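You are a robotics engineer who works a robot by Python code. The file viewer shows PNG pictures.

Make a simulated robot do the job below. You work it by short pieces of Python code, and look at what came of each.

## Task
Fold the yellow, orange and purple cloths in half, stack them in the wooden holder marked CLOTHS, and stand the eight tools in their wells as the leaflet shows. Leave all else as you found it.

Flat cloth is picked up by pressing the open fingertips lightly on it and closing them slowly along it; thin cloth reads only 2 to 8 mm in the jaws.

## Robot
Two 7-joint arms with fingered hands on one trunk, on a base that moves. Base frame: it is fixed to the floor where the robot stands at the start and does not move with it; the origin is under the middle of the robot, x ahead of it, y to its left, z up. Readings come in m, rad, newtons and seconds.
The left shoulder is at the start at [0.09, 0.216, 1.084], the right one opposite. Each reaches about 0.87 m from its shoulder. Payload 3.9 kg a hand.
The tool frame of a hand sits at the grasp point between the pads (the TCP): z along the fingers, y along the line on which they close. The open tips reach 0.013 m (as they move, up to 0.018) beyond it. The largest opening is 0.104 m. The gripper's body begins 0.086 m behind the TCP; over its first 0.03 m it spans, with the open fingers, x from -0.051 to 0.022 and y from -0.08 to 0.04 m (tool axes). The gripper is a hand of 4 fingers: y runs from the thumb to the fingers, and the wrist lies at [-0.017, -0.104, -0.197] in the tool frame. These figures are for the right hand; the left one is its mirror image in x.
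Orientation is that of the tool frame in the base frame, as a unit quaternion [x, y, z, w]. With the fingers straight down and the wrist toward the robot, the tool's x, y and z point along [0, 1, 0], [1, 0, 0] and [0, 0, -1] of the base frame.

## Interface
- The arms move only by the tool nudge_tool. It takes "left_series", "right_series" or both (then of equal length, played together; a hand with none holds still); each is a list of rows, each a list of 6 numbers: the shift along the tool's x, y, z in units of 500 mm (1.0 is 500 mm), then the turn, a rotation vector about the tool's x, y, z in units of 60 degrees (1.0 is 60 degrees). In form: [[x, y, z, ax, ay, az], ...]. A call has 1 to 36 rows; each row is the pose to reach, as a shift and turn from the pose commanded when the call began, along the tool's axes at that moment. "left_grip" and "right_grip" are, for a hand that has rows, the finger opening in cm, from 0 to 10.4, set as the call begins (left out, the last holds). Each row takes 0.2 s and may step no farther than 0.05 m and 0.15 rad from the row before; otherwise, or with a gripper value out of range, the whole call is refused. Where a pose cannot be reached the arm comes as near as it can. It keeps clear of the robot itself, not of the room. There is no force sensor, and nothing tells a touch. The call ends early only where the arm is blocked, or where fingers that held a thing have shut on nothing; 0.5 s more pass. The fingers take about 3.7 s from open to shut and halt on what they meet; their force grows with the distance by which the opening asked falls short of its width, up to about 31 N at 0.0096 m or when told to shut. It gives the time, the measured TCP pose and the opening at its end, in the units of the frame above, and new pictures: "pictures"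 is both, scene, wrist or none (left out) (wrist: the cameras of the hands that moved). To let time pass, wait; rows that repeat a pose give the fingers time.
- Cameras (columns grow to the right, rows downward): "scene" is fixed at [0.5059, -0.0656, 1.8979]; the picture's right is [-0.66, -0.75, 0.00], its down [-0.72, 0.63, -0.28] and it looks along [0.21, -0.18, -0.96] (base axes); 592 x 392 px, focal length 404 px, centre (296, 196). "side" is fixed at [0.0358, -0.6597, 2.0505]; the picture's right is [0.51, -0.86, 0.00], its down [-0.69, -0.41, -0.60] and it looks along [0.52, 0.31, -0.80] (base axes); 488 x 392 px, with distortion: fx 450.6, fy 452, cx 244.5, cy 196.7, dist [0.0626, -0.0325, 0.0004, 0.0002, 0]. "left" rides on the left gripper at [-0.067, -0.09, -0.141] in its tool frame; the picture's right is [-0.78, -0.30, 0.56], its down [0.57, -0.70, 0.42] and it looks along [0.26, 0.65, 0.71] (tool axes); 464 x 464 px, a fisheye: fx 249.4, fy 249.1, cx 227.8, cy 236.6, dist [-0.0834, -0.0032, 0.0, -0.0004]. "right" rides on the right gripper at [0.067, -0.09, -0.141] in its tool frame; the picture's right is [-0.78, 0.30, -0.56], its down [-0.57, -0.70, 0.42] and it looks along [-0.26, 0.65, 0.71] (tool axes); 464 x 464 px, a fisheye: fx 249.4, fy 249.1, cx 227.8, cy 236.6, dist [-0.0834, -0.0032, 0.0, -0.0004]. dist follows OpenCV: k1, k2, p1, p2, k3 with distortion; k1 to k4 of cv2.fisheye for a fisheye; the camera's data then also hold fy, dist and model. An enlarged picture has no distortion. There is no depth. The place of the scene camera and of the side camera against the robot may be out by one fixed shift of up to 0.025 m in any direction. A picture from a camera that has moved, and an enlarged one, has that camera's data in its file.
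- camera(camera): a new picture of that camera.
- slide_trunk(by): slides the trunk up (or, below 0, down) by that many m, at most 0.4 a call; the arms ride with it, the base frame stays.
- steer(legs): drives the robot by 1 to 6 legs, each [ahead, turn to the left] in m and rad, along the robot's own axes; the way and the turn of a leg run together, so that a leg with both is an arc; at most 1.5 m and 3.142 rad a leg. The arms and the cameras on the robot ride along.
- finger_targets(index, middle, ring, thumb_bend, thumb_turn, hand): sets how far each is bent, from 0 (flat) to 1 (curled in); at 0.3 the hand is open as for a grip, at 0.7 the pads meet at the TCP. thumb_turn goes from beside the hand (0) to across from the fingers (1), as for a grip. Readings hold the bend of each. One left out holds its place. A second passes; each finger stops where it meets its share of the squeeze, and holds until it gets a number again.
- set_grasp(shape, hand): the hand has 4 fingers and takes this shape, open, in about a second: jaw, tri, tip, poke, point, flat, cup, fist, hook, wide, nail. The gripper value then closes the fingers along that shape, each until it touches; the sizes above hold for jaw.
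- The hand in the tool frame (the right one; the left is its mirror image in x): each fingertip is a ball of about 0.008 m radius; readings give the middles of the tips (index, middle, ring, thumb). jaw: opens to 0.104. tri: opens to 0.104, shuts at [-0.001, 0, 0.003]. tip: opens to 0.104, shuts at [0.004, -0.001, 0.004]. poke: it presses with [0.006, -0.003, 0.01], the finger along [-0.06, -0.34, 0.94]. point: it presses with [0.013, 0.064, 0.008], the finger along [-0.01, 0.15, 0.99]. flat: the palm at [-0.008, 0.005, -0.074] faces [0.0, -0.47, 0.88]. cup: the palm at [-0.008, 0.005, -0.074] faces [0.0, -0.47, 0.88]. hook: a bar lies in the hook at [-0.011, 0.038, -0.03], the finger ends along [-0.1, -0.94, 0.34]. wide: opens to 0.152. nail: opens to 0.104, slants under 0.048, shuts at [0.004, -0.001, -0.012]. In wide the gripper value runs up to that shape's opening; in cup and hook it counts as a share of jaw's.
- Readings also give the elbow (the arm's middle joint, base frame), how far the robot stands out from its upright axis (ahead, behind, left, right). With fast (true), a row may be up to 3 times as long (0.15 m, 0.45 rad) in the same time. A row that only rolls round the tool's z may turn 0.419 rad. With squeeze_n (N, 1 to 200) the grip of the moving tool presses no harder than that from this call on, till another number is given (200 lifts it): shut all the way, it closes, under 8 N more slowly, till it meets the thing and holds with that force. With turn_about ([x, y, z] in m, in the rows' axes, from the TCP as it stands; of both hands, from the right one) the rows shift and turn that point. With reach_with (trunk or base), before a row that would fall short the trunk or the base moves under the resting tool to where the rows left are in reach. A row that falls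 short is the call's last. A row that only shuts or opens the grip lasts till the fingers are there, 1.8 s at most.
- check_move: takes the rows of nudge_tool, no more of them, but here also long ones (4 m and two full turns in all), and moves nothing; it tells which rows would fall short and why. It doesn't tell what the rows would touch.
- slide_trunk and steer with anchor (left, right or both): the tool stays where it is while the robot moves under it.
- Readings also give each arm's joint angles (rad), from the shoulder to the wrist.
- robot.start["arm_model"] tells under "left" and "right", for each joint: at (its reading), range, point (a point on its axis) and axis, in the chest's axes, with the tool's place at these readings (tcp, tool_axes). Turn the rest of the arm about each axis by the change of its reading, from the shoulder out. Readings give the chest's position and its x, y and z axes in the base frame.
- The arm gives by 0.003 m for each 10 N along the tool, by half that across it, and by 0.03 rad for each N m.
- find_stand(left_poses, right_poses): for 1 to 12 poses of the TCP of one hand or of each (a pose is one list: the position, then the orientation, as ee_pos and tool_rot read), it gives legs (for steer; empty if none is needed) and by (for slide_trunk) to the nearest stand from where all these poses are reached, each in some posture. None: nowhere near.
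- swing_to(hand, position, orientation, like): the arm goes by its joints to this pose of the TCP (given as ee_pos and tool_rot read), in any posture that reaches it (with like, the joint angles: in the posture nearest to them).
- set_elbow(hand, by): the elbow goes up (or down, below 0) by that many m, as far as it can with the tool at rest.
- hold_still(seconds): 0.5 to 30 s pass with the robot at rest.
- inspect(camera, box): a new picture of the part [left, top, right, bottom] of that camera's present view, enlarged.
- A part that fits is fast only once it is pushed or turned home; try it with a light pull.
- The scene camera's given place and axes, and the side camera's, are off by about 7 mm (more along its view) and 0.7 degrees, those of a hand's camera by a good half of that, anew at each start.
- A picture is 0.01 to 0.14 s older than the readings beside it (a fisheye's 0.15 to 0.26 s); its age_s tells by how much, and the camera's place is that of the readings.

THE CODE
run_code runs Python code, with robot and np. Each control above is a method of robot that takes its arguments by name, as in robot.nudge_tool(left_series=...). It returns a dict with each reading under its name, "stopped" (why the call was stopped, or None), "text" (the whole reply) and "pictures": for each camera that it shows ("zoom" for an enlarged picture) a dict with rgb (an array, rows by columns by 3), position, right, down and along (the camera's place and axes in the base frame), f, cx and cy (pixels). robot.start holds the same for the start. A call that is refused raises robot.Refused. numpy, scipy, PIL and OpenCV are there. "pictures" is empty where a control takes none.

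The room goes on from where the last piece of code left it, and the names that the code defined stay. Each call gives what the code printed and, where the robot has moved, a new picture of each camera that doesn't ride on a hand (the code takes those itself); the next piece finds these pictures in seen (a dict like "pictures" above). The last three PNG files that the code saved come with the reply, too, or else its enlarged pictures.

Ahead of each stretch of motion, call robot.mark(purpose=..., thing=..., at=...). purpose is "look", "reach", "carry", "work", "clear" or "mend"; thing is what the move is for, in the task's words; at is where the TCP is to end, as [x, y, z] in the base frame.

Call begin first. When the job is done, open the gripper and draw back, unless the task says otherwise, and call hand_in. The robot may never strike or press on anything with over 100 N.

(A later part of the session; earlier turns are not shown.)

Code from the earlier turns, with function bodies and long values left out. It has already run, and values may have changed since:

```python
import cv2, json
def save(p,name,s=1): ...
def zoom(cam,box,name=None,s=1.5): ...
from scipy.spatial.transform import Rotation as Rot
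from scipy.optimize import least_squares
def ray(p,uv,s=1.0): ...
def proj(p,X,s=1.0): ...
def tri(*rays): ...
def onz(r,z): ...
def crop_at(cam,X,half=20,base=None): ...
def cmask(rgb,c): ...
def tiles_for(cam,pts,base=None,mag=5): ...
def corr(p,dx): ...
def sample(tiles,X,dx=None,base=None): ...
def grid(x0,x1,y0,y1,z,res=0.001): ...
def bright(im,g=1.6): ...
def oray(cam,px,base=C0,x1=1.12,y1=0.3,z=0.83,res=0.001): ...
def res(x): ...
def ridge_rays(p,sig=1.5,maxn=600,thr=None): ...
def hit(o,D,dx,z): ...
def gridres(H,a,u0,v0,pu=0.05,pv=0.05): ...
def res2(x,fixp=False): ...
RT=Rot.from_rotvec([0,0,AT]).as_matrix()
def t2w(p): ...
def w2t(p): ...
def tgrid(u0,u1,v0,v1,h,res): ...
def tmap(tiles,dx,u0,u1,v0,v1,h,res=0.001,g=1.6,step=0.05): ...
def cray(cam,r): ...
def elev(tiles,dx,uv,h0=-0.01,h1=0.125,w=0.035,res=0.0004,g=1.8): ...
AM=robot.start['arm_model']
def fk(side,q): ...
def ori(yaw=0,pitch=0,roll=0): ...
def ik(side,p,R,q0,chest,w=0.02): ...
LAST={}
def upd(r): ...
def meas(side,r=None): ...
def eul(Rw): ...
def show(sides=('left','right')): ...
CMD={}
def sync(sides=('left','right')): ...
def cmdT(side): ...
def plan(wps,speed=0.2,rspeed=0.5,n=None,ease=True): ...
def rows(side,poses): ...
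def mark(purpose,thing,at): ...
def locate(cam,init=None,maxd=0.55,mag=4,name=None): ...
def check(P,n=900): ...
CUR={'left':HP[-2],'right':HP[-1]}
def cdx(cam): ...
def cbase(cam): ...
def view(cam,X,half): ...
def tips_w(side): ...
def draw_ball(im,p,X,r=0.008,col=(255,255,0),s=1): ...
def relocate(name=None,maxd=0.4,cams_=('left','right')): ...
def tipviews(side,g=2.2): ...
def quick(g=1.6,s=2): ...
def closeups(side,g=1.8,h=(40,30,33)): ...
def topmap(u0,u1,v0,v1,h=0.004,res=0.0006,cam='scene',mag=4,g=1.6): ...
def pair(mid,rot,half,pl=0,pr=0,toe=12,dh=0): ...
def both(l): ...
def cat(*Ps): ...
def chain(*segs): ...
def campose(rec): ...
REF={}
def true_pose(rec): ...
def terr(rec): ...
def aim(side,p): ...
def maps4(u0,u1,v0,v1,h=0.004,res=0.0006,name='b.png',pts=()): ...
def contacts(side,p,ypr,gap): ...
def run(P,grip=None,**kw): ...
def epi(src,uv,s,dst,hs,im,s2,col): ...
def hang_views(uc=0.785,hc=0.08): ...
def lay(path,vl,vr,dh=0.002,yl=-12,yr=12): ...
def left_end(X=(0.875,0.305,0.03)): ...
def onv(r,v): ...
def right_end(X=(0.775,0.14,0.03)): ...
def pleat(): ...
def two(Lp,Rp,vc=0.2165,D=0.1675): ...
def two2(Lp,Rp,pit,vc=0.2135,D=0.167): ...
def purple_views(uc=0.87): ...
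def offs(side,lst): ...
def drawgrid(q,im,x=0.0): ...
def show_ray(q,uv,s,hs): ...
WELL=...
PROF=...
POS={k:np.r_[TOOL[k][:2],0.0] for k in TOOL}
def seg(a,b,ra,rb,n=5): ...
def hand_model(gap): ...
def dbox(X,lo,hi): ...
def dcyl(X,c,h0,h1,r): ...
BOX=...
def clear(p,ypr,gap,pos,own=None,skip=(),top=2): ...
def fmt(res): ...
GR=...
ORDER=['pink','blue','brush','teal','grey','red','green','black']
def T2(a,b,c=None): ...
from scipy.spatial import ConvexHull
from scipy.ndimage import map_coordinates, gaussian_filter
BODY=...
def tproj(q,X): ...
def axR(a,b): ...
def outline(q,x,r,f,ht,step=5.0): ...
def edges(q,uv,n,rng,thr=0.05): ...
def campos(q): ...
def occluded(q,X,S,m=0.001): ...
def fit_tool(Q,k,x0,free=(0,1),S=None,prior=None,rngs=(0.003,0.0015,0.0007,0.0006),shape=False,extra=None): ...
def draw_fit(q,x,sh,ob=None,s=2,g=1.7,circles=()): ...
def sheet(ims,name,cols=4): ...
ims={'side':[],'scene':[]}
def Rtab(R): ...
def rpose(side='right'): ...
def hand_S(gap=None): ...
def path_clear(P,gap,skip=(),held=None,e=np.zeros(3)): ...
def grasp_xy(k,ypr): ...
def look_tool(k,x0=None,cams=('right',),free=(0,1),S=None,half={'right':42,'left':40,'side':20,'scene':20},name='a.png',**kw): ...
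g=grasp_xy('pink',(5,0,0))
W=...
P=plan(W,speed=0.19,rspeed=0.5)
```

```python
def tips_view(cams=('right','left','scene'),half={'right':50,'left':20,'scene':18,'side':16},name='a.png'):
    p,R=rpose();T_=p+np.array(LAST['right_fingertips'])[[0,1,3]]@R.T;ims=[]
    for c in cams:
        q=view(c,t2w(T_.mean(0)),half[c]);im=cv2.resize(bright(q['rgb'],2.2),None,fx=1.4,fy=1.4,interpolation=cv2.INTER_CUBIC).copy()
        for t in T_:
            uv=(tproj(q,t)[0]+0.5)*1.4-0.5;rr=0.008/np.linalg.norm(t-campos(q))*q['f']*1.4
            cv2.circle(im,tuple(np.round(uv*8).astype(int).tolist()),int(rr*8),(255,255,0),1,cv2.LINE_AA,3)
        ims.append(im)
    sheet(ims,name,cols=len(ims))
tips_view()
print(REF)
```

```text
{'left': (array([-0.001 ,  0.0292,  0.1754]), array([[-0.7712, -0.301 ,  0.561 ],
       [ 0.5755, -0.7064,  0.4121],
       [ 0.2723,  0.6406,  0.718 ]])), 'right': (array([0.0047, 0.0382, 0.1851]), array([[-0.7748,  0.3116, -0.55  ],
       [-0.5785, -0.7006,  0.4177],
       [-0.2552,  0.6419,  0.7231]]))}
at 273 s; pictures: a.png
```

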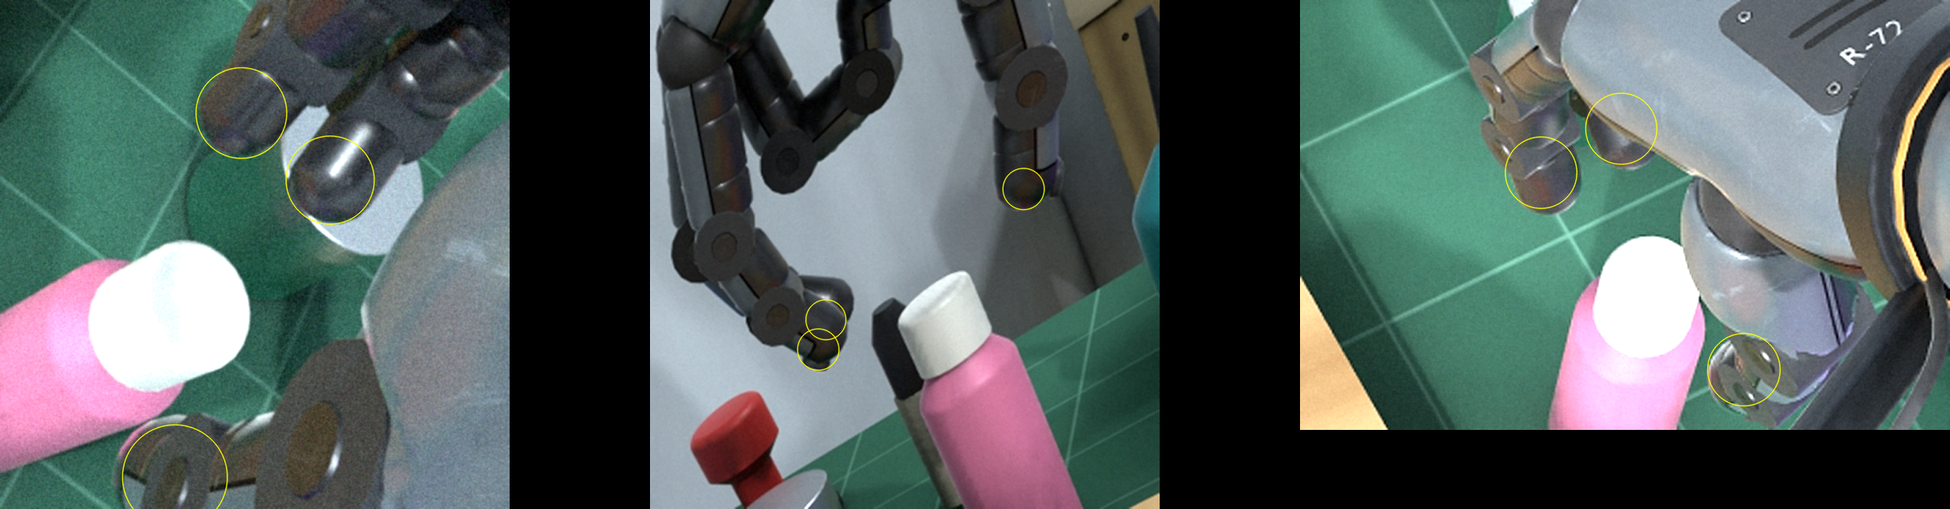

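```python
def grab(k,ypr,sq,name,via=None):
    g=grasp_xy(k,ypr);c=aim('right',g);p0=cmdT('right')[0]
    P=plan({'right':[((c[0],c[1],p0[2]-0.35*(p0[2]-c[2])),ypr),(c,ypr)]},speed=0.075)
    mark('reach',name,g)
    r=run(P)
    if r['stopped']: return r
    r=run({'right':[CMD['right']]},grip=0,squeeze_n=sq)
    print('gap',r['right_finger_gap'],'tips',r['right_fingertips'],'t',r['t'])
    relocate(maxd=0.4,cams_=('right',));p,R=rpose();print('true tcp',p,'want',g)
    return r
r=grab('pink',(5,0,0),6,'pink bottle')
print(r['text'][:200])
x=look_tool('pink',cams=('right','side','scene'),free=(0,1,3,4),prior=np.array([0.003,0.003,0.001,0.03,0.03]))
```

```text
right 5 rows; meas-cmd mm (table axes) [ 1.  -0.3  0. ] rot deg [-0.03  0.16 -0.05]
right 1 rows; meas-cmd mm (table axes) [ 0.7 -0.1  0.6] rot deg [ 0.07  0.09 -0.05]
gap 0.0234 tips [[0.0075, 0.0179, 0.003], [-0.0109, 0.0184, 0.0046], [-0.0304, -0.0068, -0.0579], [-0.0003, -0.0219, 0.0034]] t 276.3
right pts 5110 inl 1.00 dpos(table) mm [-2.4  3.6  2.8] drot(table) mrad [ 2.4 14.   9.4] | tool axes [ 3.8 -2.1 -2.8] [13.8  3.6 -9.4] sd [0.02 0.02 0.01 0.08 0.07 0.05]
true tcp [ 0.8222 -0.2267  0.0547] want [ 0.8222 -0.2267  0.054 ]
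t: 276.3
left_ee_pos: [0.8436, 0.064, 0.9485]
left_tool_rot: [0.975, 0.177, 0.026, 0.129]
left_finger_gap: 0.0299
left_shape: tri
left_bend: [0.59, 0.6, 0.95, 0.58, 1.0]
left_fingertips: [[-0.0091, 0.
pink base [ 0.8186 -0.2271  0.    ] tilt deg [ 0.72 -0.21] fit 99/99 40/46 47/47 sd [0.07 0.06 3.47 2.24]
at 276 s; pictures: scene, side, a.png
```

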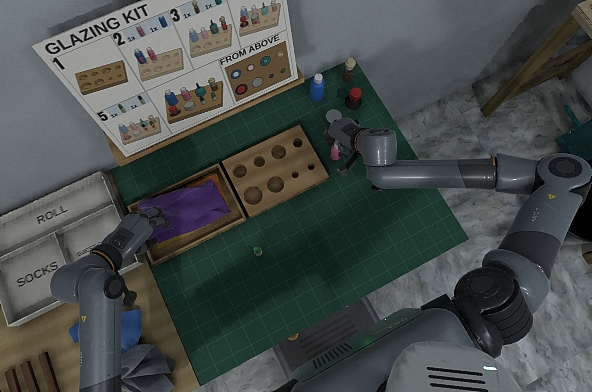

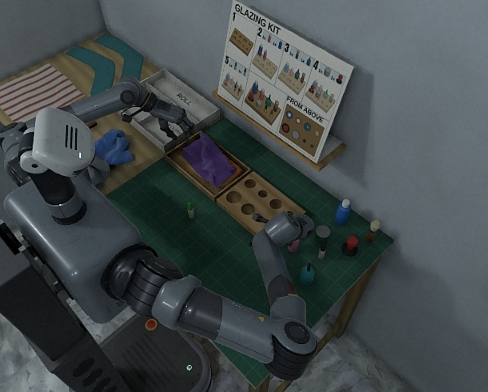

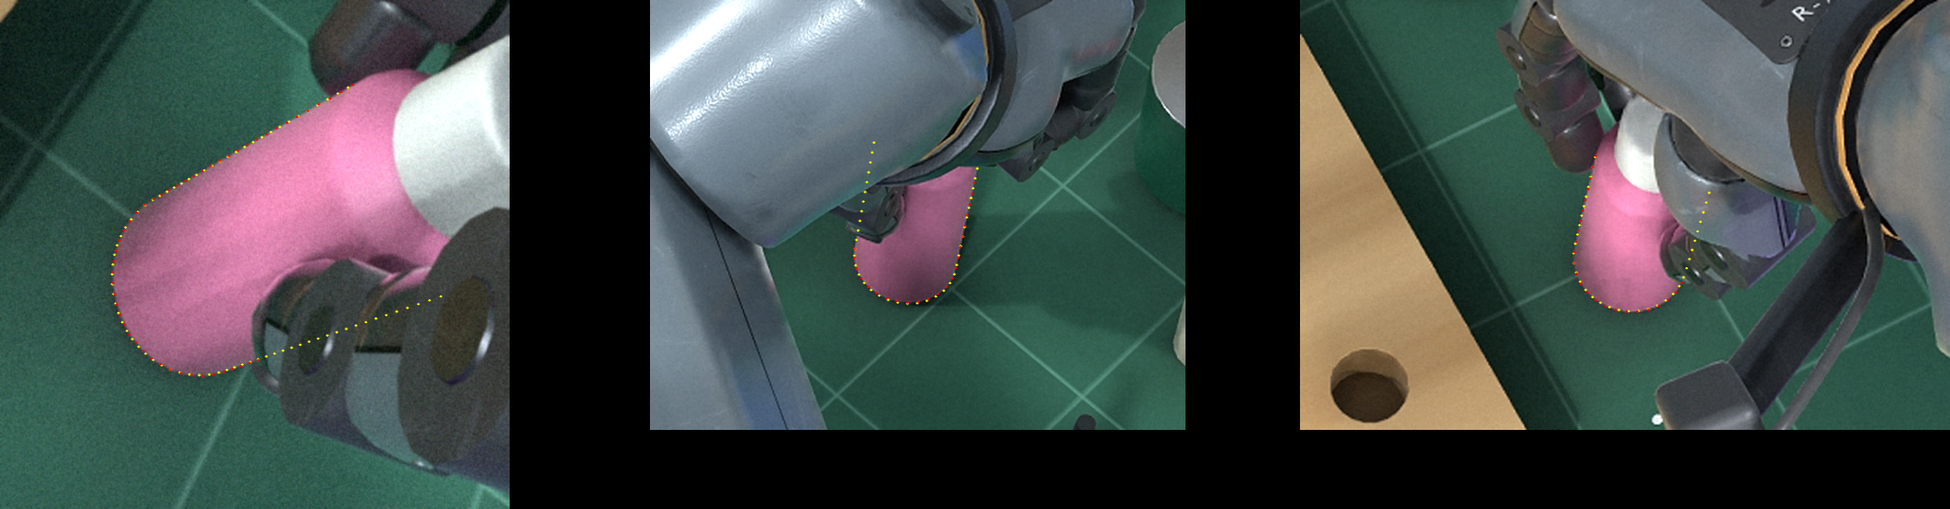

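```python
HELD={}
def set_held(k,x):
    p,R=rpose();HELD.update(k=k,b=R.T@(x[:3]-p),a=R.T@axR(*x[3:5])[:,2]);print('held: base in tool',np.round(HELD['b']*1000,1),'axis',np.round(HELD['a'],4))
def held_x():
    p,R=rpose();a=R@HELD['a'];return np.r_[p+R@HELD['b'],a[0],a[1]]
def cmd_for(base,yaw=None,align=1.0):
    """command (uvh, ypr) that puts the held tool's base there, upright"""
    p,R=rpose();pc,ec=cmdT('right');a=R@HELD['a'];ax=np.cross(a,[0,0,1.])
    D=Rot.from_rotvec(ax*align).as_matrix()
    if yaw is not None: D=Rot.from_euler('z',yaw-ec[0],degrees=True).as_matrix()@D
    p2=np.array(base)-D@R@HELD['b']
    return p2-(p-pc),eul(RT@D@ori(*ec))
def fit_well(q,k,S=None,hide=None,rngs=(0.003,0.0012,0.0006)):
    c=np.array([*WELL[k][:2],0.026]);R_=WELL[k][2]/2;ph=np.linspace(0,2*np.pi,90,endpoint=False);U=np.stack([np.cos(ph),np.sin(ph),0*ph],1)
    sc=np.linalg.norm(campos(q)-c)/q['f'];d=np.zeros(3)
    for rg in rngs:
        X=c+d+R_*U;uv=tproj(q,X);t=np.roll(uv,-1,0)-np.roll(uv,1,0);n=np.stack([t[:,1],-t[:,0]],1);n/=np.linalg.norm(n,axis=1)[:,None]
        e,ok,b=edges(q,uv,n,max(rg/sc,3),thr=0.03);ok&=~occluded(q,X,S)
        if hide is not None: ok&=np.array([cv2.pointPolygonTest(hide,(float(a),float(b_)),True)<-(rg/sc*0.8+2) for a,b_ in uv])
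        if ok.sum()<8: return None
        def res(z): return ((tproj(q,c+np.r_[z,0]+R_*U[ok])-e[ok])*n[ok]).sum(1)*sc
        def f(z):
            e_=res(z)/max(rg/4,0.00018);return np.r_[np.sign(e_)*np.sqrt(np.log1p(e_*e_))*0.5,z/0.002]
        s=least_squares(f,d[:2],x_scale=0.001);d=np.r_[s.x,0]
    return d,'%d/%d'%((np.abs(res(s.x))<0.0003).sum(),ok.sum()),np.sqrt(np.diag(np.linalg.inv(s.jac.T@s.jac)))
def hull_of(q,k,x):
    ph=np.linspace(0,2*np.pi,40);L=np.vstack([np.c_[r_*np.cos(ph),r_*np.sin(ph),np.full(40,h_)] for h0,h1,r_ in PROF[k] for h_ in(h0,h1)])
    return cv2.convexHull(tproj(q,x[:3]+L@axR(*x[3:5]).T).astype(np.float32))
set_held('pink',x)
w=np.array(WELL['pink'][:2]);b0=x[:3]
W={'right':[cmd_for(b0+[0.001,0.003,0.025]),cmd_for(np.r_[b0[:2]*0.8+w*0.2,0.05],3),cmd_for(np.r_[b0[:2]*0.15+w*0.85,0.05],0),cmd_for(np.r_[w,0.033],0)]}
print(W)
P=plan(W,speed=0.14)
path_clear(P,0.028,skip=('pink',),held=('pink',HELD['b']),e=np.array([0,0,-0.003]));r=check(P,300)
```

```text
held: base in tool [-0.  -3.4 54.7] axis [-0.006   0.0086 -0.9999]
{'right': [(array([ 0.8214, -0.222 ,  0.0836]), array([ 5.0016,  0.6944, -0.2661])), (array([ 0.835 , -0.1845,  0.1086]), array([ 3.0016,  0.6944, -0.2661])), (array([ 0.8824, -0.0529,  0.1086]), array([ 0.0016,  0.6944, -0.2661])), (array([ 0.8933, -0.0225,  0.0916]), array([ 0.0016,  0.6944, -0.2661]))]}
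clear mm: held-block/ 8@11, grey/middle 37@0, black/ring 38@0, block/indextip 41@0, bracket/middle 45@7, shelf/palm 50@9
check(12 rows): every row is in reach
at 276 s; pictures: scene, side
```

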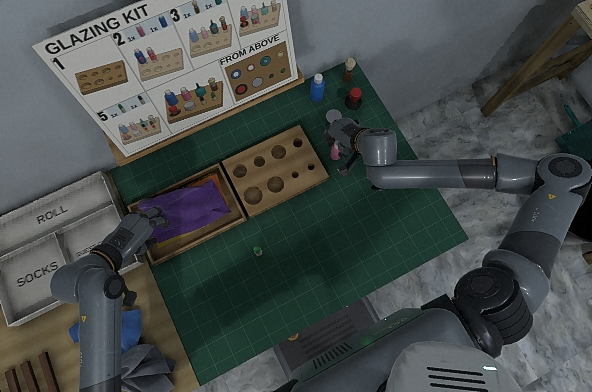

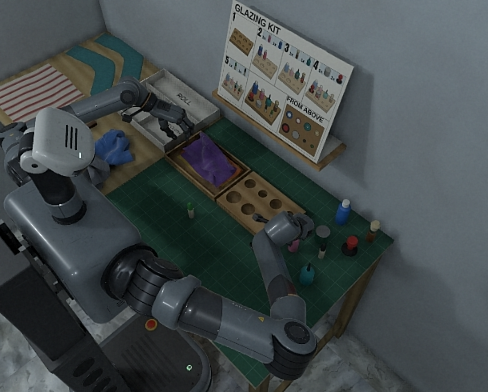

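```python
def hover_look(cams=('right','left','side','scene'),name='a.png',update=True,hp=0.001,rel=True,well=True):
    k=HELD['k']
    if rel: relocate(maxd=0.42,cams_=('right',))
    x0=held_x();S=hand_S();half={'right':45+BODY[k][0]*700,'left':22+BODY[k][0]*300,'side':16,'scene':16}
    Q=[]
    for c in cams:
        q=view(c,t2w(np.r_[x0[:2],max(x0[2],0.026)+0.014]),half[c])
        fw=fit_well(q,k,S,hull_of(q,k,x0)) if well else None
        if fw is not None:
            print(' ',c,'well seen off by mm',np.round(fw[0][:2]*1000,2),fw[1],'sd',np.round(fw[2]*1000,2))
            if int(fw[1].split('/')[0])>=15: q['position']=np.array(q['position'])-RT@fw[0]
        Q.append(q)
    x,sh,obs,info,sd=fit_tool(Q,k,x0,free=(0,1,2,3,4),S=S,prior=np.array([0.003,0.003,hp,0.03,0.03]))
    print(k,'predicted off well mm',np.round((x0[:2]-WELL[k][:2])*1000,2),'h',round(x0[2],4),'tilt',np.round(np.degrees(x0[3:]),2))
    print(k,'   fitted off well mm',np.round((x[:2]-WELL[k][:2])*1000,2),'h',round(x[2],4),'tilt',np.round(np.degrees(x[3:]),2),'fit',info,'sd',np.round(sd*1000,2))
    sheet([draw_fit(q,x,sh,ob,s=2,circles=[((*WELL[k][:2],0.026),WELL[k][2]/2)]) for q,ob in zip(Q,obs)],name,cols=2)
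    HELD['Q']=Q;HELD['x']=x
    return x
mark('carry','pink bottle',W['right'][-1][0])
r=run(P)
print(r['right_finger_gap'],r['right_fingertips'])
x=hover_look()
```

```text
right 12 rows; meas-cmd mm (table axes) [ 0.1 -0.7 -0.6] rot deg [-0.18  0.31  0.07]
0.0239 [[0.0085, 0.0161, 0.0046], [-0.0109, 0.0184, 0.0046], [-0.0303, -0.0043, -0.0638], [-0.0003, -0.0219, 0.0034]]
right pts 4319 inl 0.98 dpos(table) mm [-2.2  4.6  3. ] drot(table) mrad [-1.2 14.  10. ] | tool axes [ 4.6 -2.2 -3. ] [ 13.9  -1.1 -10.1] sd [0.04 0.03 0.02 0.1  0.13 0.05]
  right well seen off by mm [0.27 0.3 ] 38/42 sd [0.09 0.09]
  left well seen off by mm [-0.34  1.47] 52/57 sd [0.1  0.12]
  side well seen off by mm [ 0.19 -0.12] 34/46 sd [0.1  0.14]
pink predicted off well mm [-0.97 -0.94] h 0.0325 tilt [0.14 0.47]
pink    fitted off well mm [-1.44  0.95] h 0.0332 tilt [-0.3  -1.51] fit 65/75 91/101 63/66 1/1 sd [0.08 0.08 0.1  2.87 2.61]
at 279 s; pictures: scene, side, a.png
```

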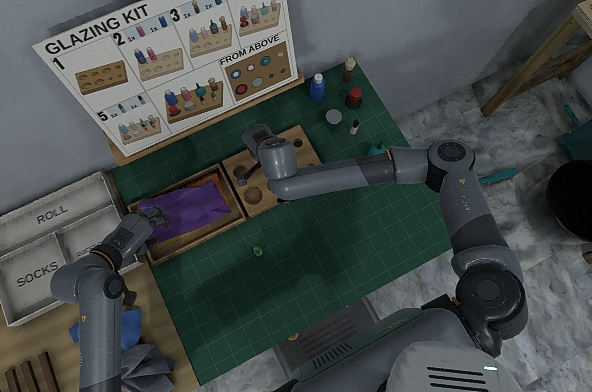

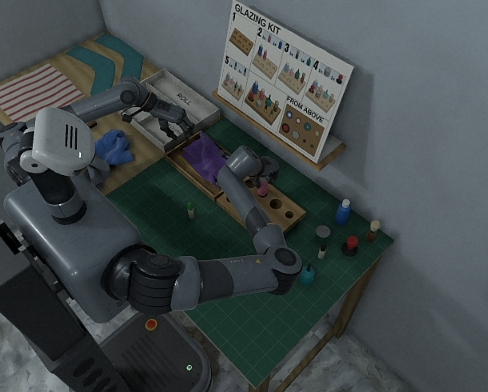

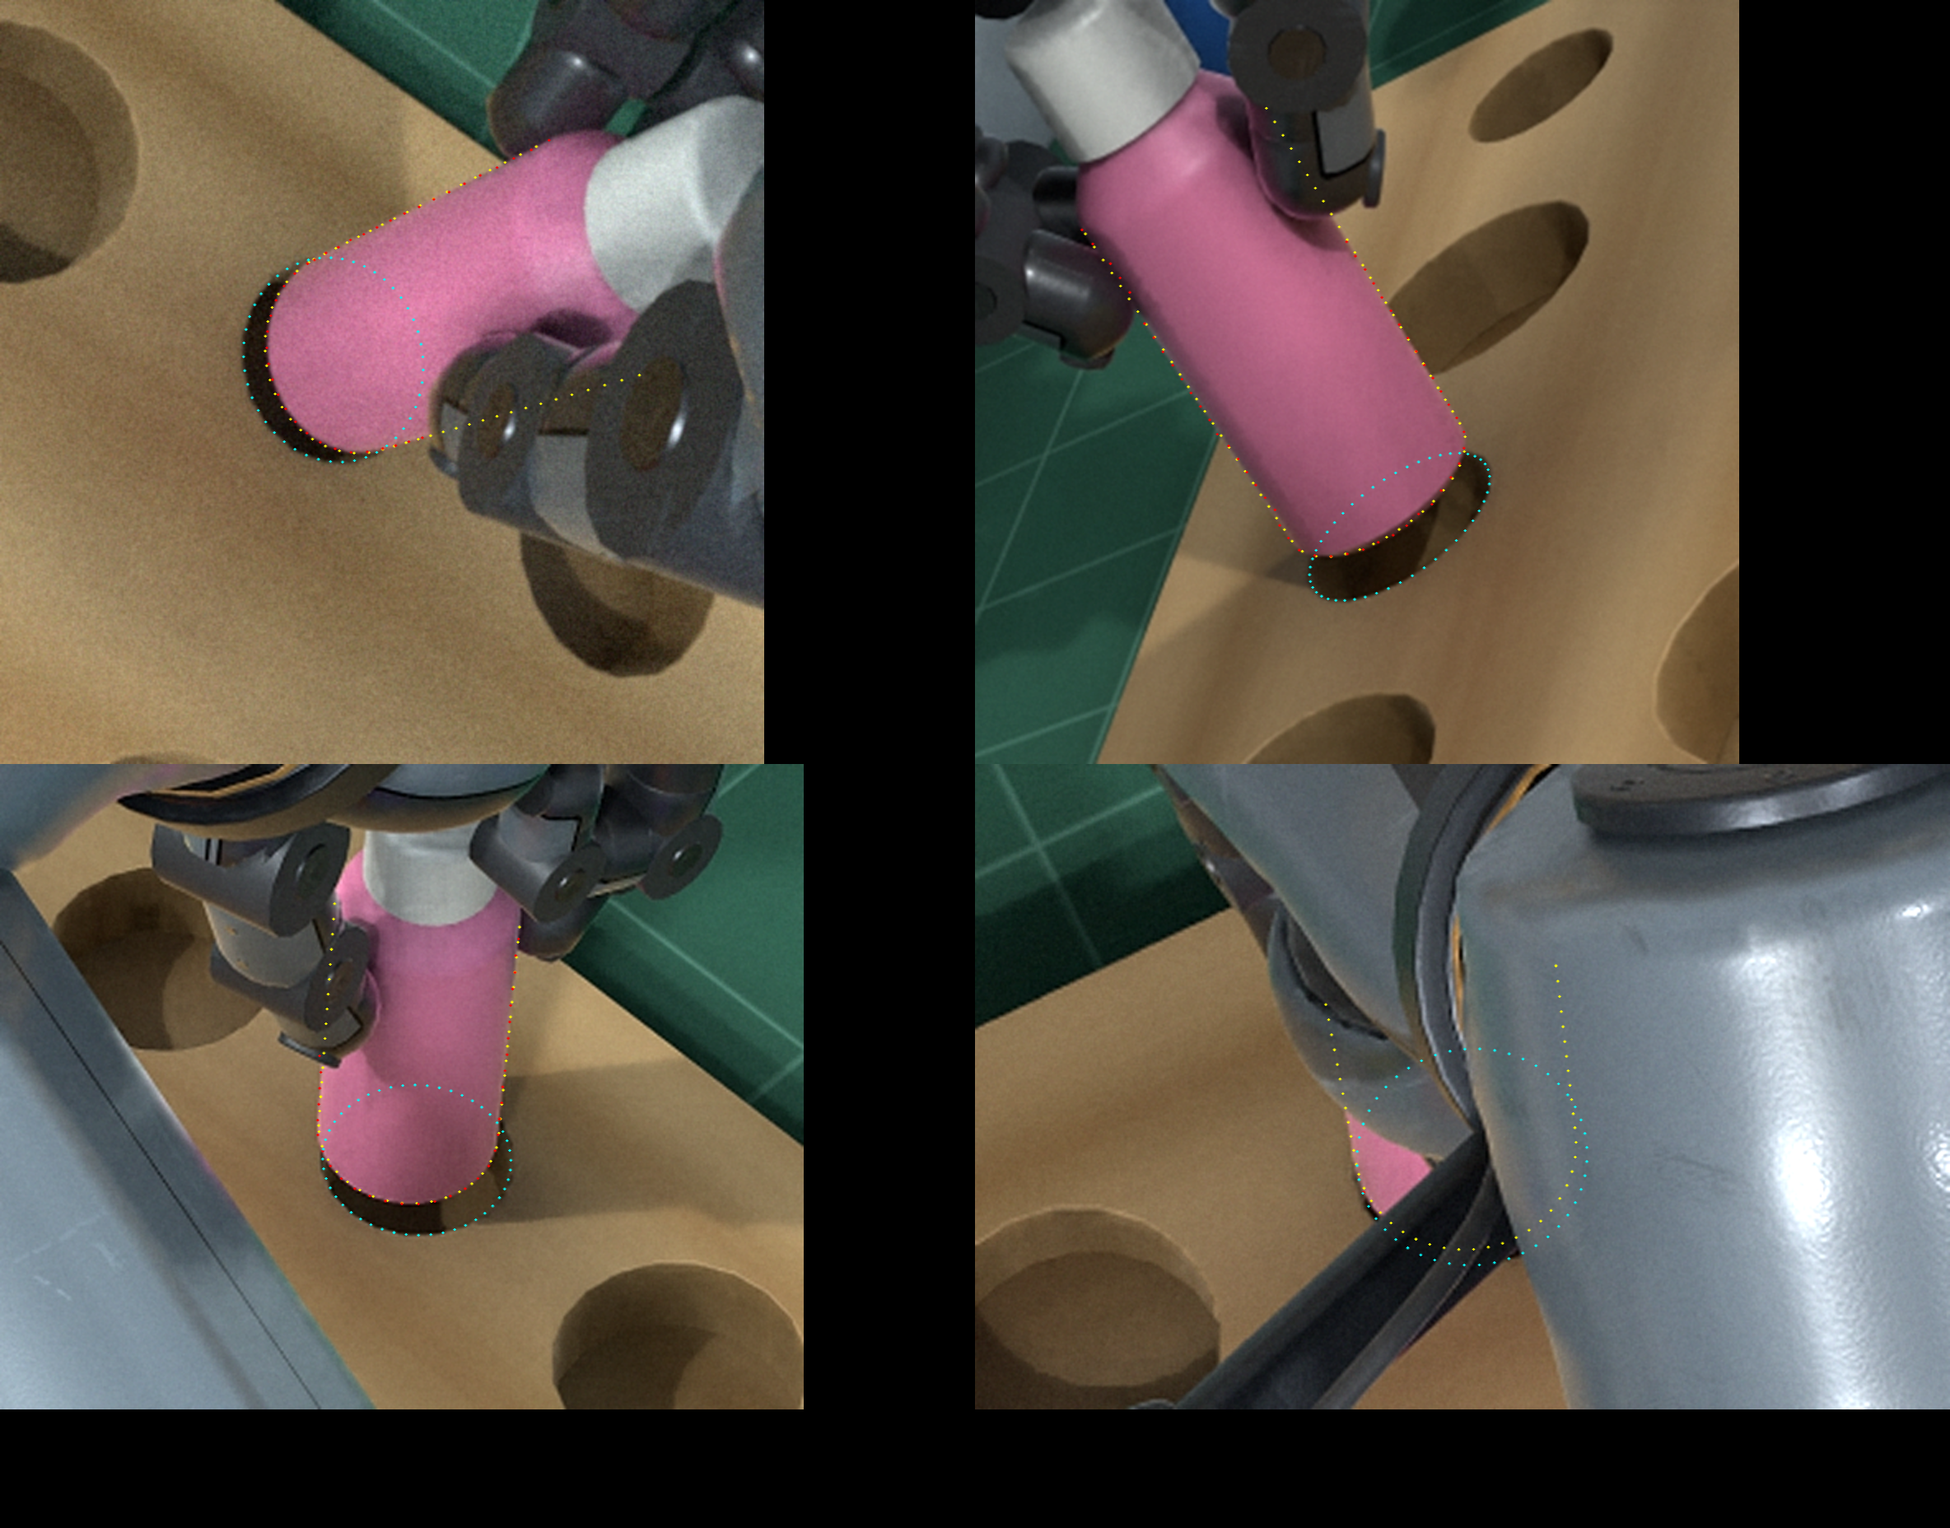

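```python
set_held('pink',x)
W={'right':[cmd_for(np.r_[w,0.0315]),cmd_for(np.r_[w,0.028])]}
P={'right':[(t2w(p_),RT@ori(*e_)) for p_,e_ in W['right']]}
r=run(P)
x=hover_look(cams=('right','left','side'))
```

```text
held: base in tool [ 1.9 -3.9 54. ] axis [-0.0406  0.001  -0.9991]
right 2 rows; meas-cmd mm (table axes) [ 0.7  0.  -0.8] rot deg [0.19 0.03 0.06]
right pts 4312 inl 0.98 dpos(table) mm [-3.3  5.   4.4] drot(table) mrad [-0.3 13.1 11.2] | tool axes [ 4.8 -3.3 -4.5] [ 12.8  -0.2 -11.6] sd [0.05 0.03 0.02 0.1  0.14 0.05]
  left well seen off by mm [-0.34  1.57] 47/48 sd [0.1  0.12]
  side well seen off by mm [ 0.29 -0.27] 37/44 sd [0.12 0.11]
pink predicted off well mm [0.1  1.61] h 0.0295 tilt [-0.35 -0.44]
pink    fitted off well mm [0.53 1.13] h 0.0287 tilt [-0.18 -0.32] fit 18/74 90/98 42/67 sd [0.09 0.1  0.1  3.11 3.51]
at 280 s; pictures: scene, side, a.png
```

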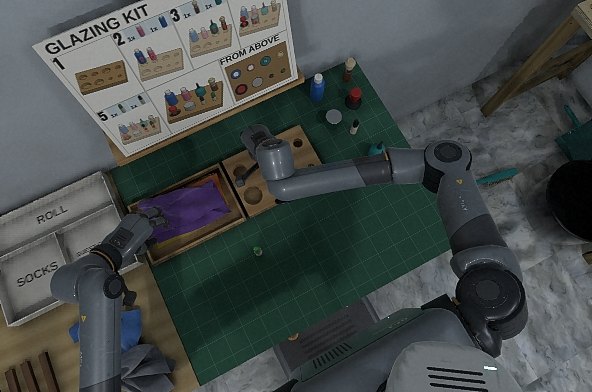

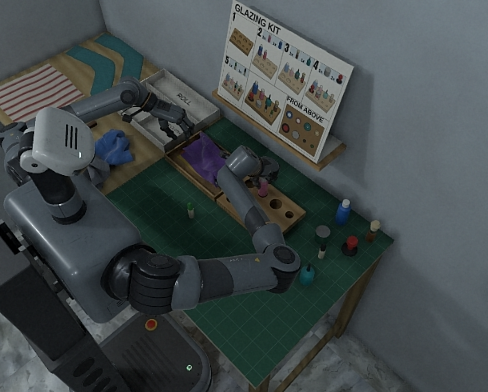

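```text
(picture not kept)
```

```python
def insert(x,hs=(0.0275,0.024,0.019,0.013,0.009,0.0075),gain=1.0):
    k=HELD['k'];pc,ec=cmdT('right');d=(np.array(WELL[k][:2])-x[:2])*gain
    P={'right':[(t2w(pc+np.r_[d,h-x[2]]),CMD['right'][1]) for h in hs]}
    mark('carry',NAME[k],w2t(P['right'][-1][0]))
    r=run(P);print(r['right_finger_gap'],r['right_fingertips']);return r
NAME={'pink':'pink bottle','blue':'blue bottle','brush':'brush','teal':'teal glue bottle','grey':'grey metal weight','red':'red stamp','green':'green marker','black':'black marker'}
def in_look(name='a.png',cams=('right','left','side')):
    k=HELD['k'];relocate(maxd=0.42,cams_=('right',));x0=held_x();p,R=rpose();print('true tcp',p,'predicted base',np.round(x0[:3],4),'off',np.round((x0[:2]-WELL[k][:2])*1000,2))
    half={'right':45+BODY[k][0]*700,'left':26+BODY[k][0]*300,'side':18,'scene':18};ims=[]
    for c in cams:
        q=view(c,t2w(np.r_[x0[:2],0.05]),half[c])
        cs=[((*WELL[k][:2],0.026),WELL[k][2]/2)]+[(x0[:3]+axR(*x0[3:5])[:,2]*h1,r_) for h0,h1,r_ in PROF[k][:2]]
        ims.append(draw_fit(q,None,None,s=1.4,circles=cs))
    sheet(ims,name,cols=len(ims))
set_held('pink',x)
r=insert(x,gain=0.9)
in_look()
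```

```text
held: base in tool [ 1.4 -3.5 54.8] axis [-0.0384  0.0039 -0.9992]
right 6 rows; meas-cmd mm (table axes) [ 0.7 -0.2  0.7] rot deg [ 0.21 -0.13  0.06]
0.0242 [[0.0085, 0.0161, 0.0046], [-0.0103, 0.0173, 0.0031], [-0.0303, -0.0043, -0.0638], [0.0009, -0.0218, 0.0019]]
right pts 4232 inl 0.98 dpos(table) mm [-3.5  4.9  2.6] drot(table) mrad [-0.7 12.6 10.7] | tool axes [ 4.8 -3.5 -2.7] [ 12.3  -0.6 -11. ] sd [0.04 0.02 0.02 0.1  0.13 0.05]
true tcp [ 0.8947 -0.0244  0.062 ] predicted base [ 0.8917 -0.0248  0.0072] off [ 0.19 -0.42]
at 282 s; pictures: scene, side, a.png
```

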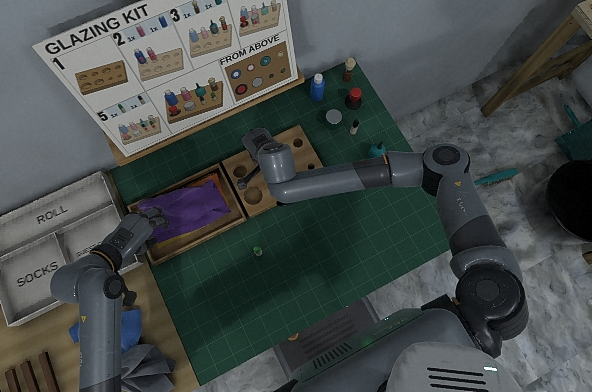

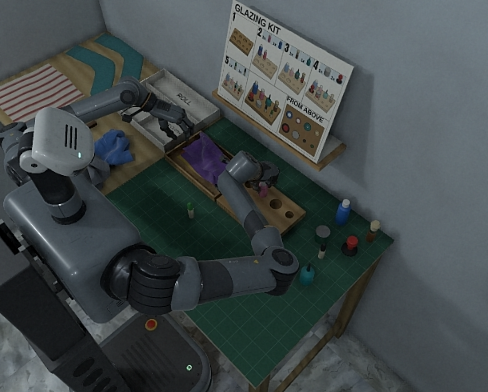

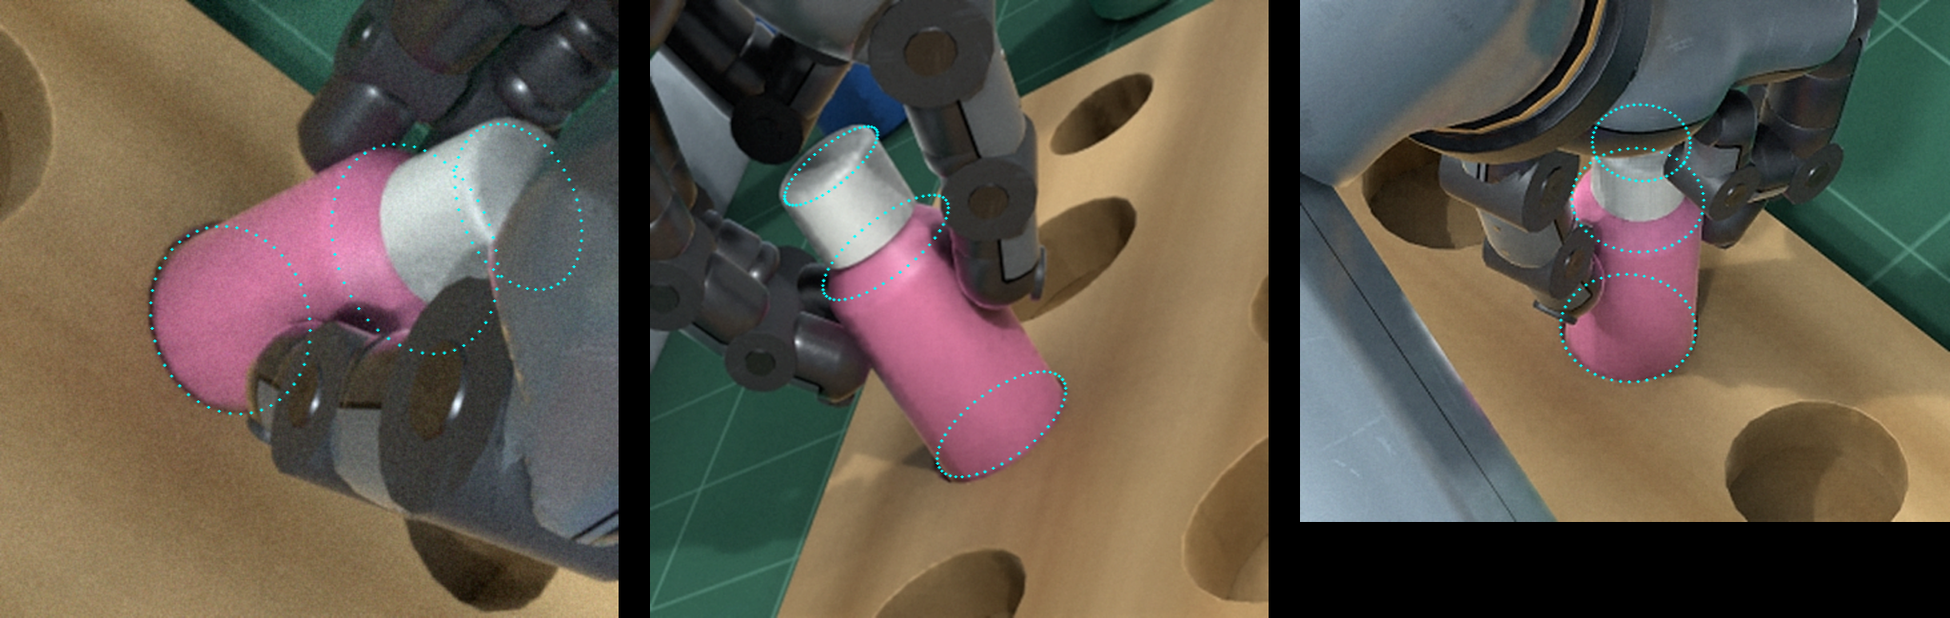

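```python
def grasp_xy(k,ypr):
    r_=GR[k][1]/2+0.008;y0=(r_-np.sqrt(r_**2-0.0001))/2-0.0004-0.0022
    o=ori(*ypr)@np.array([-0.0005,y0,0.0035]);return np.r_[POS[k][:2]-o[:2],GR[k][0]]
def placed():
    k=HELD['k'];POS[k]=np.array([*WELL[k][:2],0.006])
def leave(nxt,hold=3,**kw):
    """hold while the fingers open, then on through the waypoints"""
    pc,ec=cmdT('right');return cat({'right':[CMD['right']]*hold},plan({'right':nxt},**kw))
def eoff():
    p,R=rpose();return p-cmdT('right')[0]
placed();e=eoff();print(e)
pc,ec=cmdT('right');g=grasp_xy('blue',(45,0,0))
nxt=[(pc+[-0.002,0,0.035],ec),(pc+[-0.005,-0.012,0.062],(3,0,0)),((0.875,-0.17,0.135),(25,0,0)),((0.925,-0.275,0.14),(42,0,0)),((g[0]-0.012,g[1]-0.002,0.137),(45,0,0)),((g[0]-0.001,g[1]+0.001,0.125),(45,0,0))]
P=leave(nxt,speed=0.16)
path_clear(P,0.052,e=e);r=check(P,300)
print([np.round(w2t(q[0]),3) for q in P['right']])
```

```text
[ 0.0001 -0.0014 -0.0032]
clear mm: pink/thumbtip 8@0, wall/palm 10@18, blue/middletip 18@16, block/indextip 24@0, shelf/palm 28@10, bracket/middle 29@8
check(19 rows): every row is in reach
[array([ 0.895, -0.023,  0.065]), array([ 0.895, -0.023,  0.065]), array([ 0.895, -0.023,  0.065]), array([ 0.894, -0.023,  0.07 ]), array([ 0.894, -0.023,  0.085]), array([ 0.892, -0.025,  0.111]), array([ 0.888, -0.042,  0.129]), array([ 0.884, -0.069,  0.131]), array([ 0.88 , -0.103,  0.133]), array([ 0.876, -0.139,  0.134]), array([ 0.875, -0.172,  0.135]), array([ 0.881, -0.208,  0.137]), array([ 0.895, -0.244,  0.139]), array([ 0.913, -0.27 ,  0.14 ]), array([ 0.935, -0.275,  0.14 ]), array([ 0.969, -0.272,  0.139]), array([ 0.994, -0.269,  0.137]), array([ 1.005, -0.266,  0.13 ]), array([ 1.008, -0.265,  0.125])]
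at 282 s; pictures: scene, side
```

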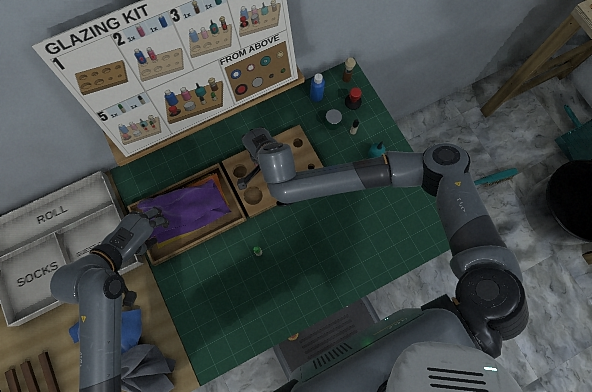

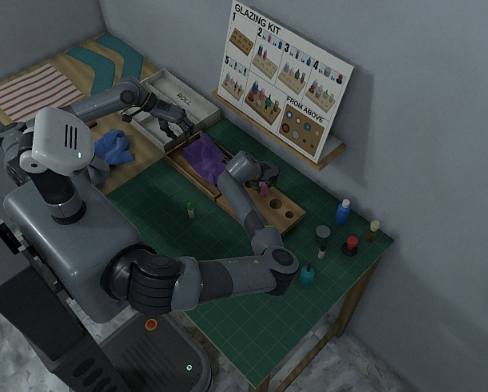

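```python
for ro in(-7,0,7): print(ro,fmt(clear((g[0],g[1],0.07),(48,0,ro),0.052,POS,own='blue',top=3)))
ro=max((-7,7),key=lambda ro:clear((g[0],g[1],0.07),(48,0,ro),0.052,POS,skip=('blue',),top=1)[0][0])
YB=(48,0,ro);g=grasp_xy('blue',YB)
nxt=[(pc+[-0.002,0,0.035],ec),(pc+[-0.005,-0.012,0.062],(3,0,0)),((0.875,-0.17,0.135),(26,0,ro*0.5)),((0.925,-0.275,0.14),(45,0,ro)),((g[0]-0.012,g[1]-0.002,0.137),YB),((g[0]-0.001,g[1]+0.001,0.125),YB)]
P=leave(nxt,speed=0.16)
m=path_clear(P,0.052,e=e);r=check(P,300)
def arrive(k,name='c.png'):
    relocate(maxd=0.42,cams_=('right',));p,R=rpose();print('true tcp',p,np.round(eul(RT@R),2),'elbow',np.round(w2t(LAST['right_elbow']),2),'gap',LAST['right_finger_gap'])
    x=look_tool(k,cams=('right',),name=name);print('moved mm',np.round((x[:2]-POS[k][:2])*1000,2));return x
def block_view(name='b.png'):
    save(np.hstack([bright(view('left',t2w([0.85,-0.05,0.04]),62)['rgb'],1.6),np.pad(bright(view('side',t2w([0.85,-0.05,0.04]),44)['rgb'],1.6),((0,72),(0,0),(0,0))),np.pad(bright(view('scene',t2w([0.85,-0.05,0.04]),56)['rgb'],1.6),((0,72),(0,0),(0,0)))]),name,1.25)
if m>0.005 and 'every row is in reach' in r['text']:
    mark('reach','blue bottle',nxt[-1][0])
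    r=run(P,grip=5.2)
    block_view();x=arrive('blue')
```

```text
-7 blue*/ring 5 wall/middle 15 red/thumbtip 53
0 blue*/thumb 7 wall/palm 9 red/thumbtip 53
7 wall/palm 3 blue*/thumb 7 red/thumbtip 53
clear mm: pink/thumbtip 8@0, wall/middle 16@18, blue/thumbtip 18@18, block/indextip 24@0, shelf/palm 27@11, bracket/middle 30@8
check(19 rows): every row is in reach
right 19 rows; meas-cmd mm (table axes) [ 0.6  0.1 -0.2] rot deg [-0.22  0.14  0.12]
right pts 3578 inl 0.99 dpos(table) mm [-4.5  1.9  0.2] drot(table) mrad [-5.3 14.1 11.8] | tool axes [ 4.5 -1.6 -0.8] [ 11.8   6.9 -13.4] sd [0.06 0.04 0.03 0.14 0.23 0.08]
true tcp [ 1.0098 -0.2633  0.1183] [48.29 -0.2  -6.9 ] elbow [ 0.59 -0.39  0.36] gap 0.0512
blue base [ 1.0083 -0.2673  0.    ] tilt deg [0. 0.] fit 71/84 sd [0.08 0.06]
moved mm [0.09 0.31]
at 287 s; pictures: scene, side, b.png, c.png
```

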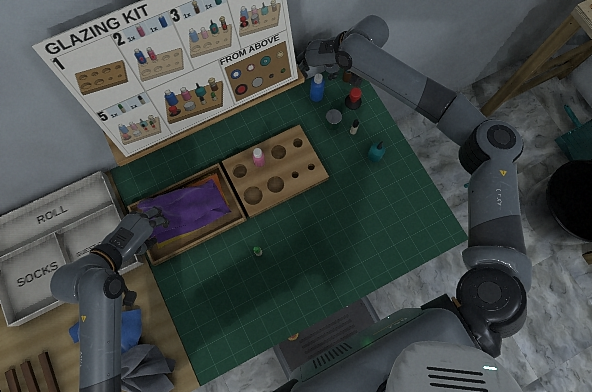

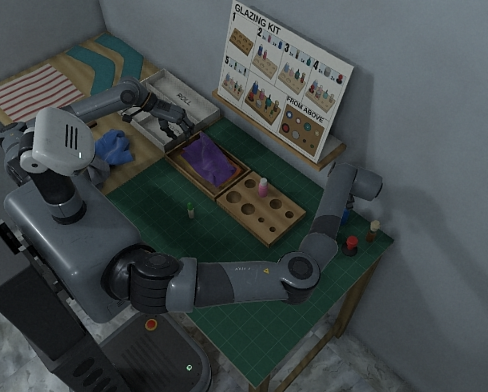

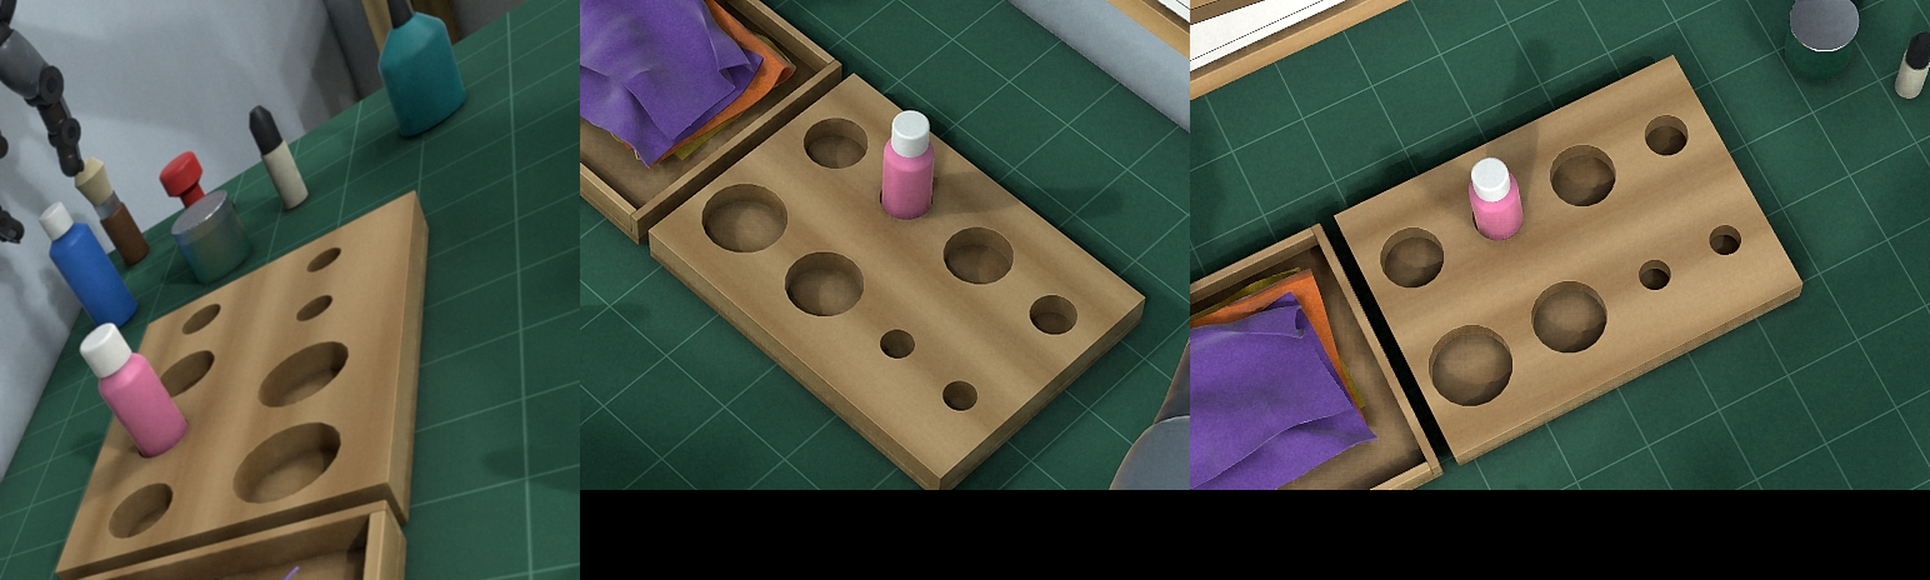

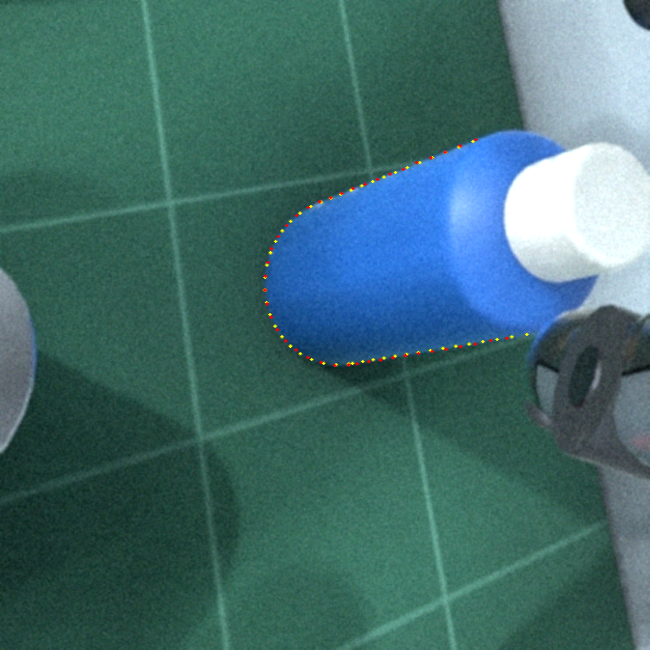

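```python
def arm_pts(side='right',q=None):
    cp=np.array(LAST['chest position']);cR=np.array(LAST['chest axes']).T
    a,b,pts=fk(side,np.array(LAST[side+'_joint angles']) if q is None else q);return w2t(pts@cR.T+cp)
AP=arm_pts();print(AP)
ims=[]
for c,hf in(('side',46),('scene',50),('left',60)):
    q=view(c,t2w([0.99,-0.3,0.22]),hf);im=cv2.resize(bright(q['rgb'],1.6),None,fx=1.3,fy=1.3).copy()
    for X in AP[3:]:
        uv=(tproj(q,X)[0]+0.5)*1.3;cv2.circle(im,tuple(uv.astype(int).tolist()),3,(255,0,0),-1)
    for sp in hand_S():
        if sp[3]>0.04:
            uv=(tproj(q,sp[:3])[0]+0.5)*1.3;cv2.circle(im,tuple(uv.astype(int).tolist()),int(sp[3]/np.linalg.norm(sp[:3]-campos(q))*q['f']*1.3),(255,255,0),1)
    ims.append(im)
sheet(ims,'a.png',3)
```

```text
[[ 0.343  -0.1484  0.3893]
 [ 0.3618 -0.2144  0.4003]
 [ 0.4232 -0.2744  0.388 ]
 [ 0.5873 -0.3931  0.3591]
 [ 0.6985 -0.3757  0.3489]
 [ 0.9337 -0.3366  0.3232]
 [ 0.9599 -0.3157  0.2795]]
at 287 s; pictures: a.png
```

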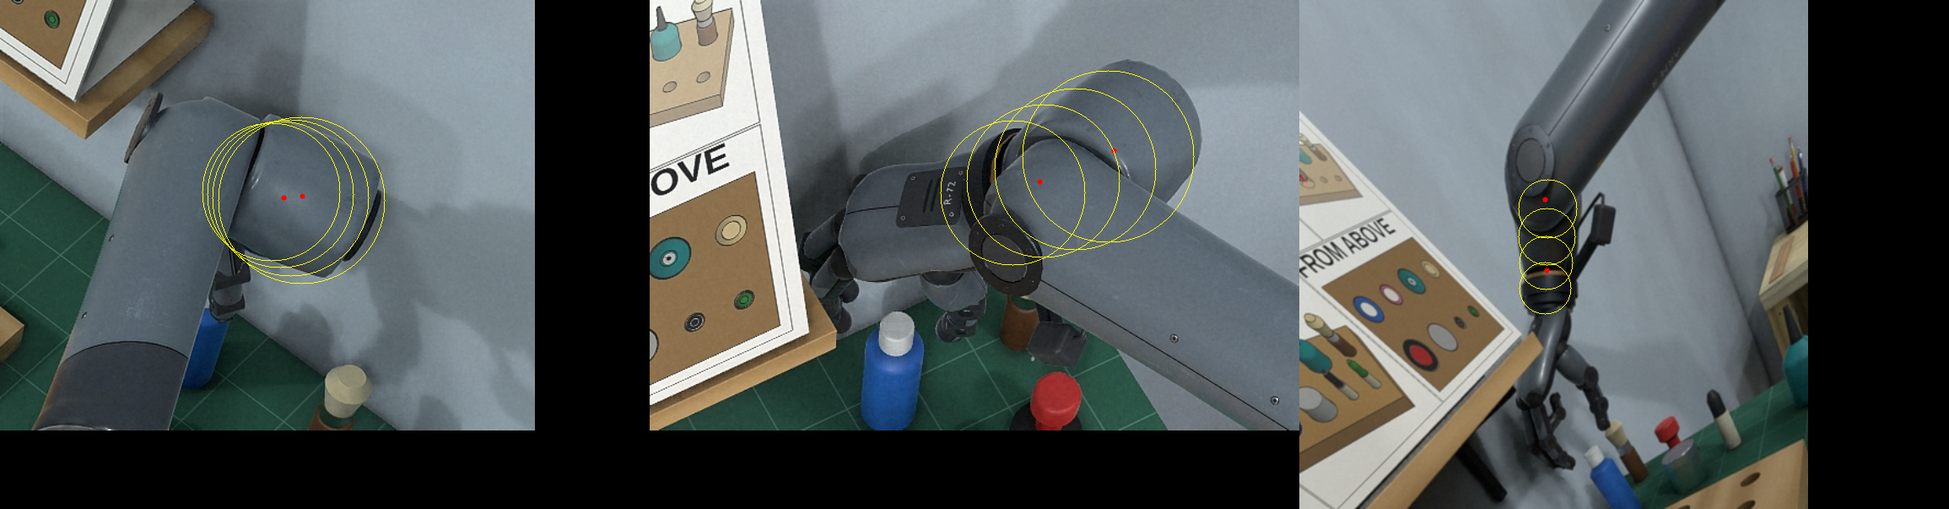

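```python
qs=view('side',t2w([0.99,-0.3,0.22]),46);qc=view('scene',t2w([0.99,-0.3,0.22]),50);s_=1.3*1950/(3*770)
Xc,e_=tri(ray(qs,(143,128),s_),ray(qc,(1005-650,255),s_));Xc=w2t(Xc);print('cap',Xc,e_,'from wrist',Xc-AP[5],np.linalg.norm(Xc-AP[5]))
def fk_axes(side,q):
    m=AM[side];R=np.eye(3);ax=[]
    for i in range(7):
        a=np.array(m['axis'][i]);a=a/np.linalg.norm(a);ax.append(R@a);R=R@Rot.from_rotvec(a*(q[i]-m['at'][i])).as_matrix()
    return np.array(ax)
cR=np.array(LAST['chest axes']).T;AX=fk_axes('right',np.array(LAST['right_joint angles']))@cR.T@RT;print(AX[4:])
print('cap along axes 5,6,7',AX[4:]@(Xc-AP[5]))
```

```text
cap [ 0.8974 -0.251   0.3389] [np.float64(0.0002959335414022132), np.float64(0.00029593354140232094)] from wrist [-0.0363  0.0856  0.0156] 0.0943086404208036
[[ 0.9115  0.4073 -0.058 ]
 [ 0.3893 -0.8994 -0.1988]
 [ 0.4742  0.3808 -0.7938]]
cap along axes 5,6,7 [ 0.0009 -0.0943  0.003 ]
at 287 s; pictures: 4211_zoom.png, 4212_zoom.png
```

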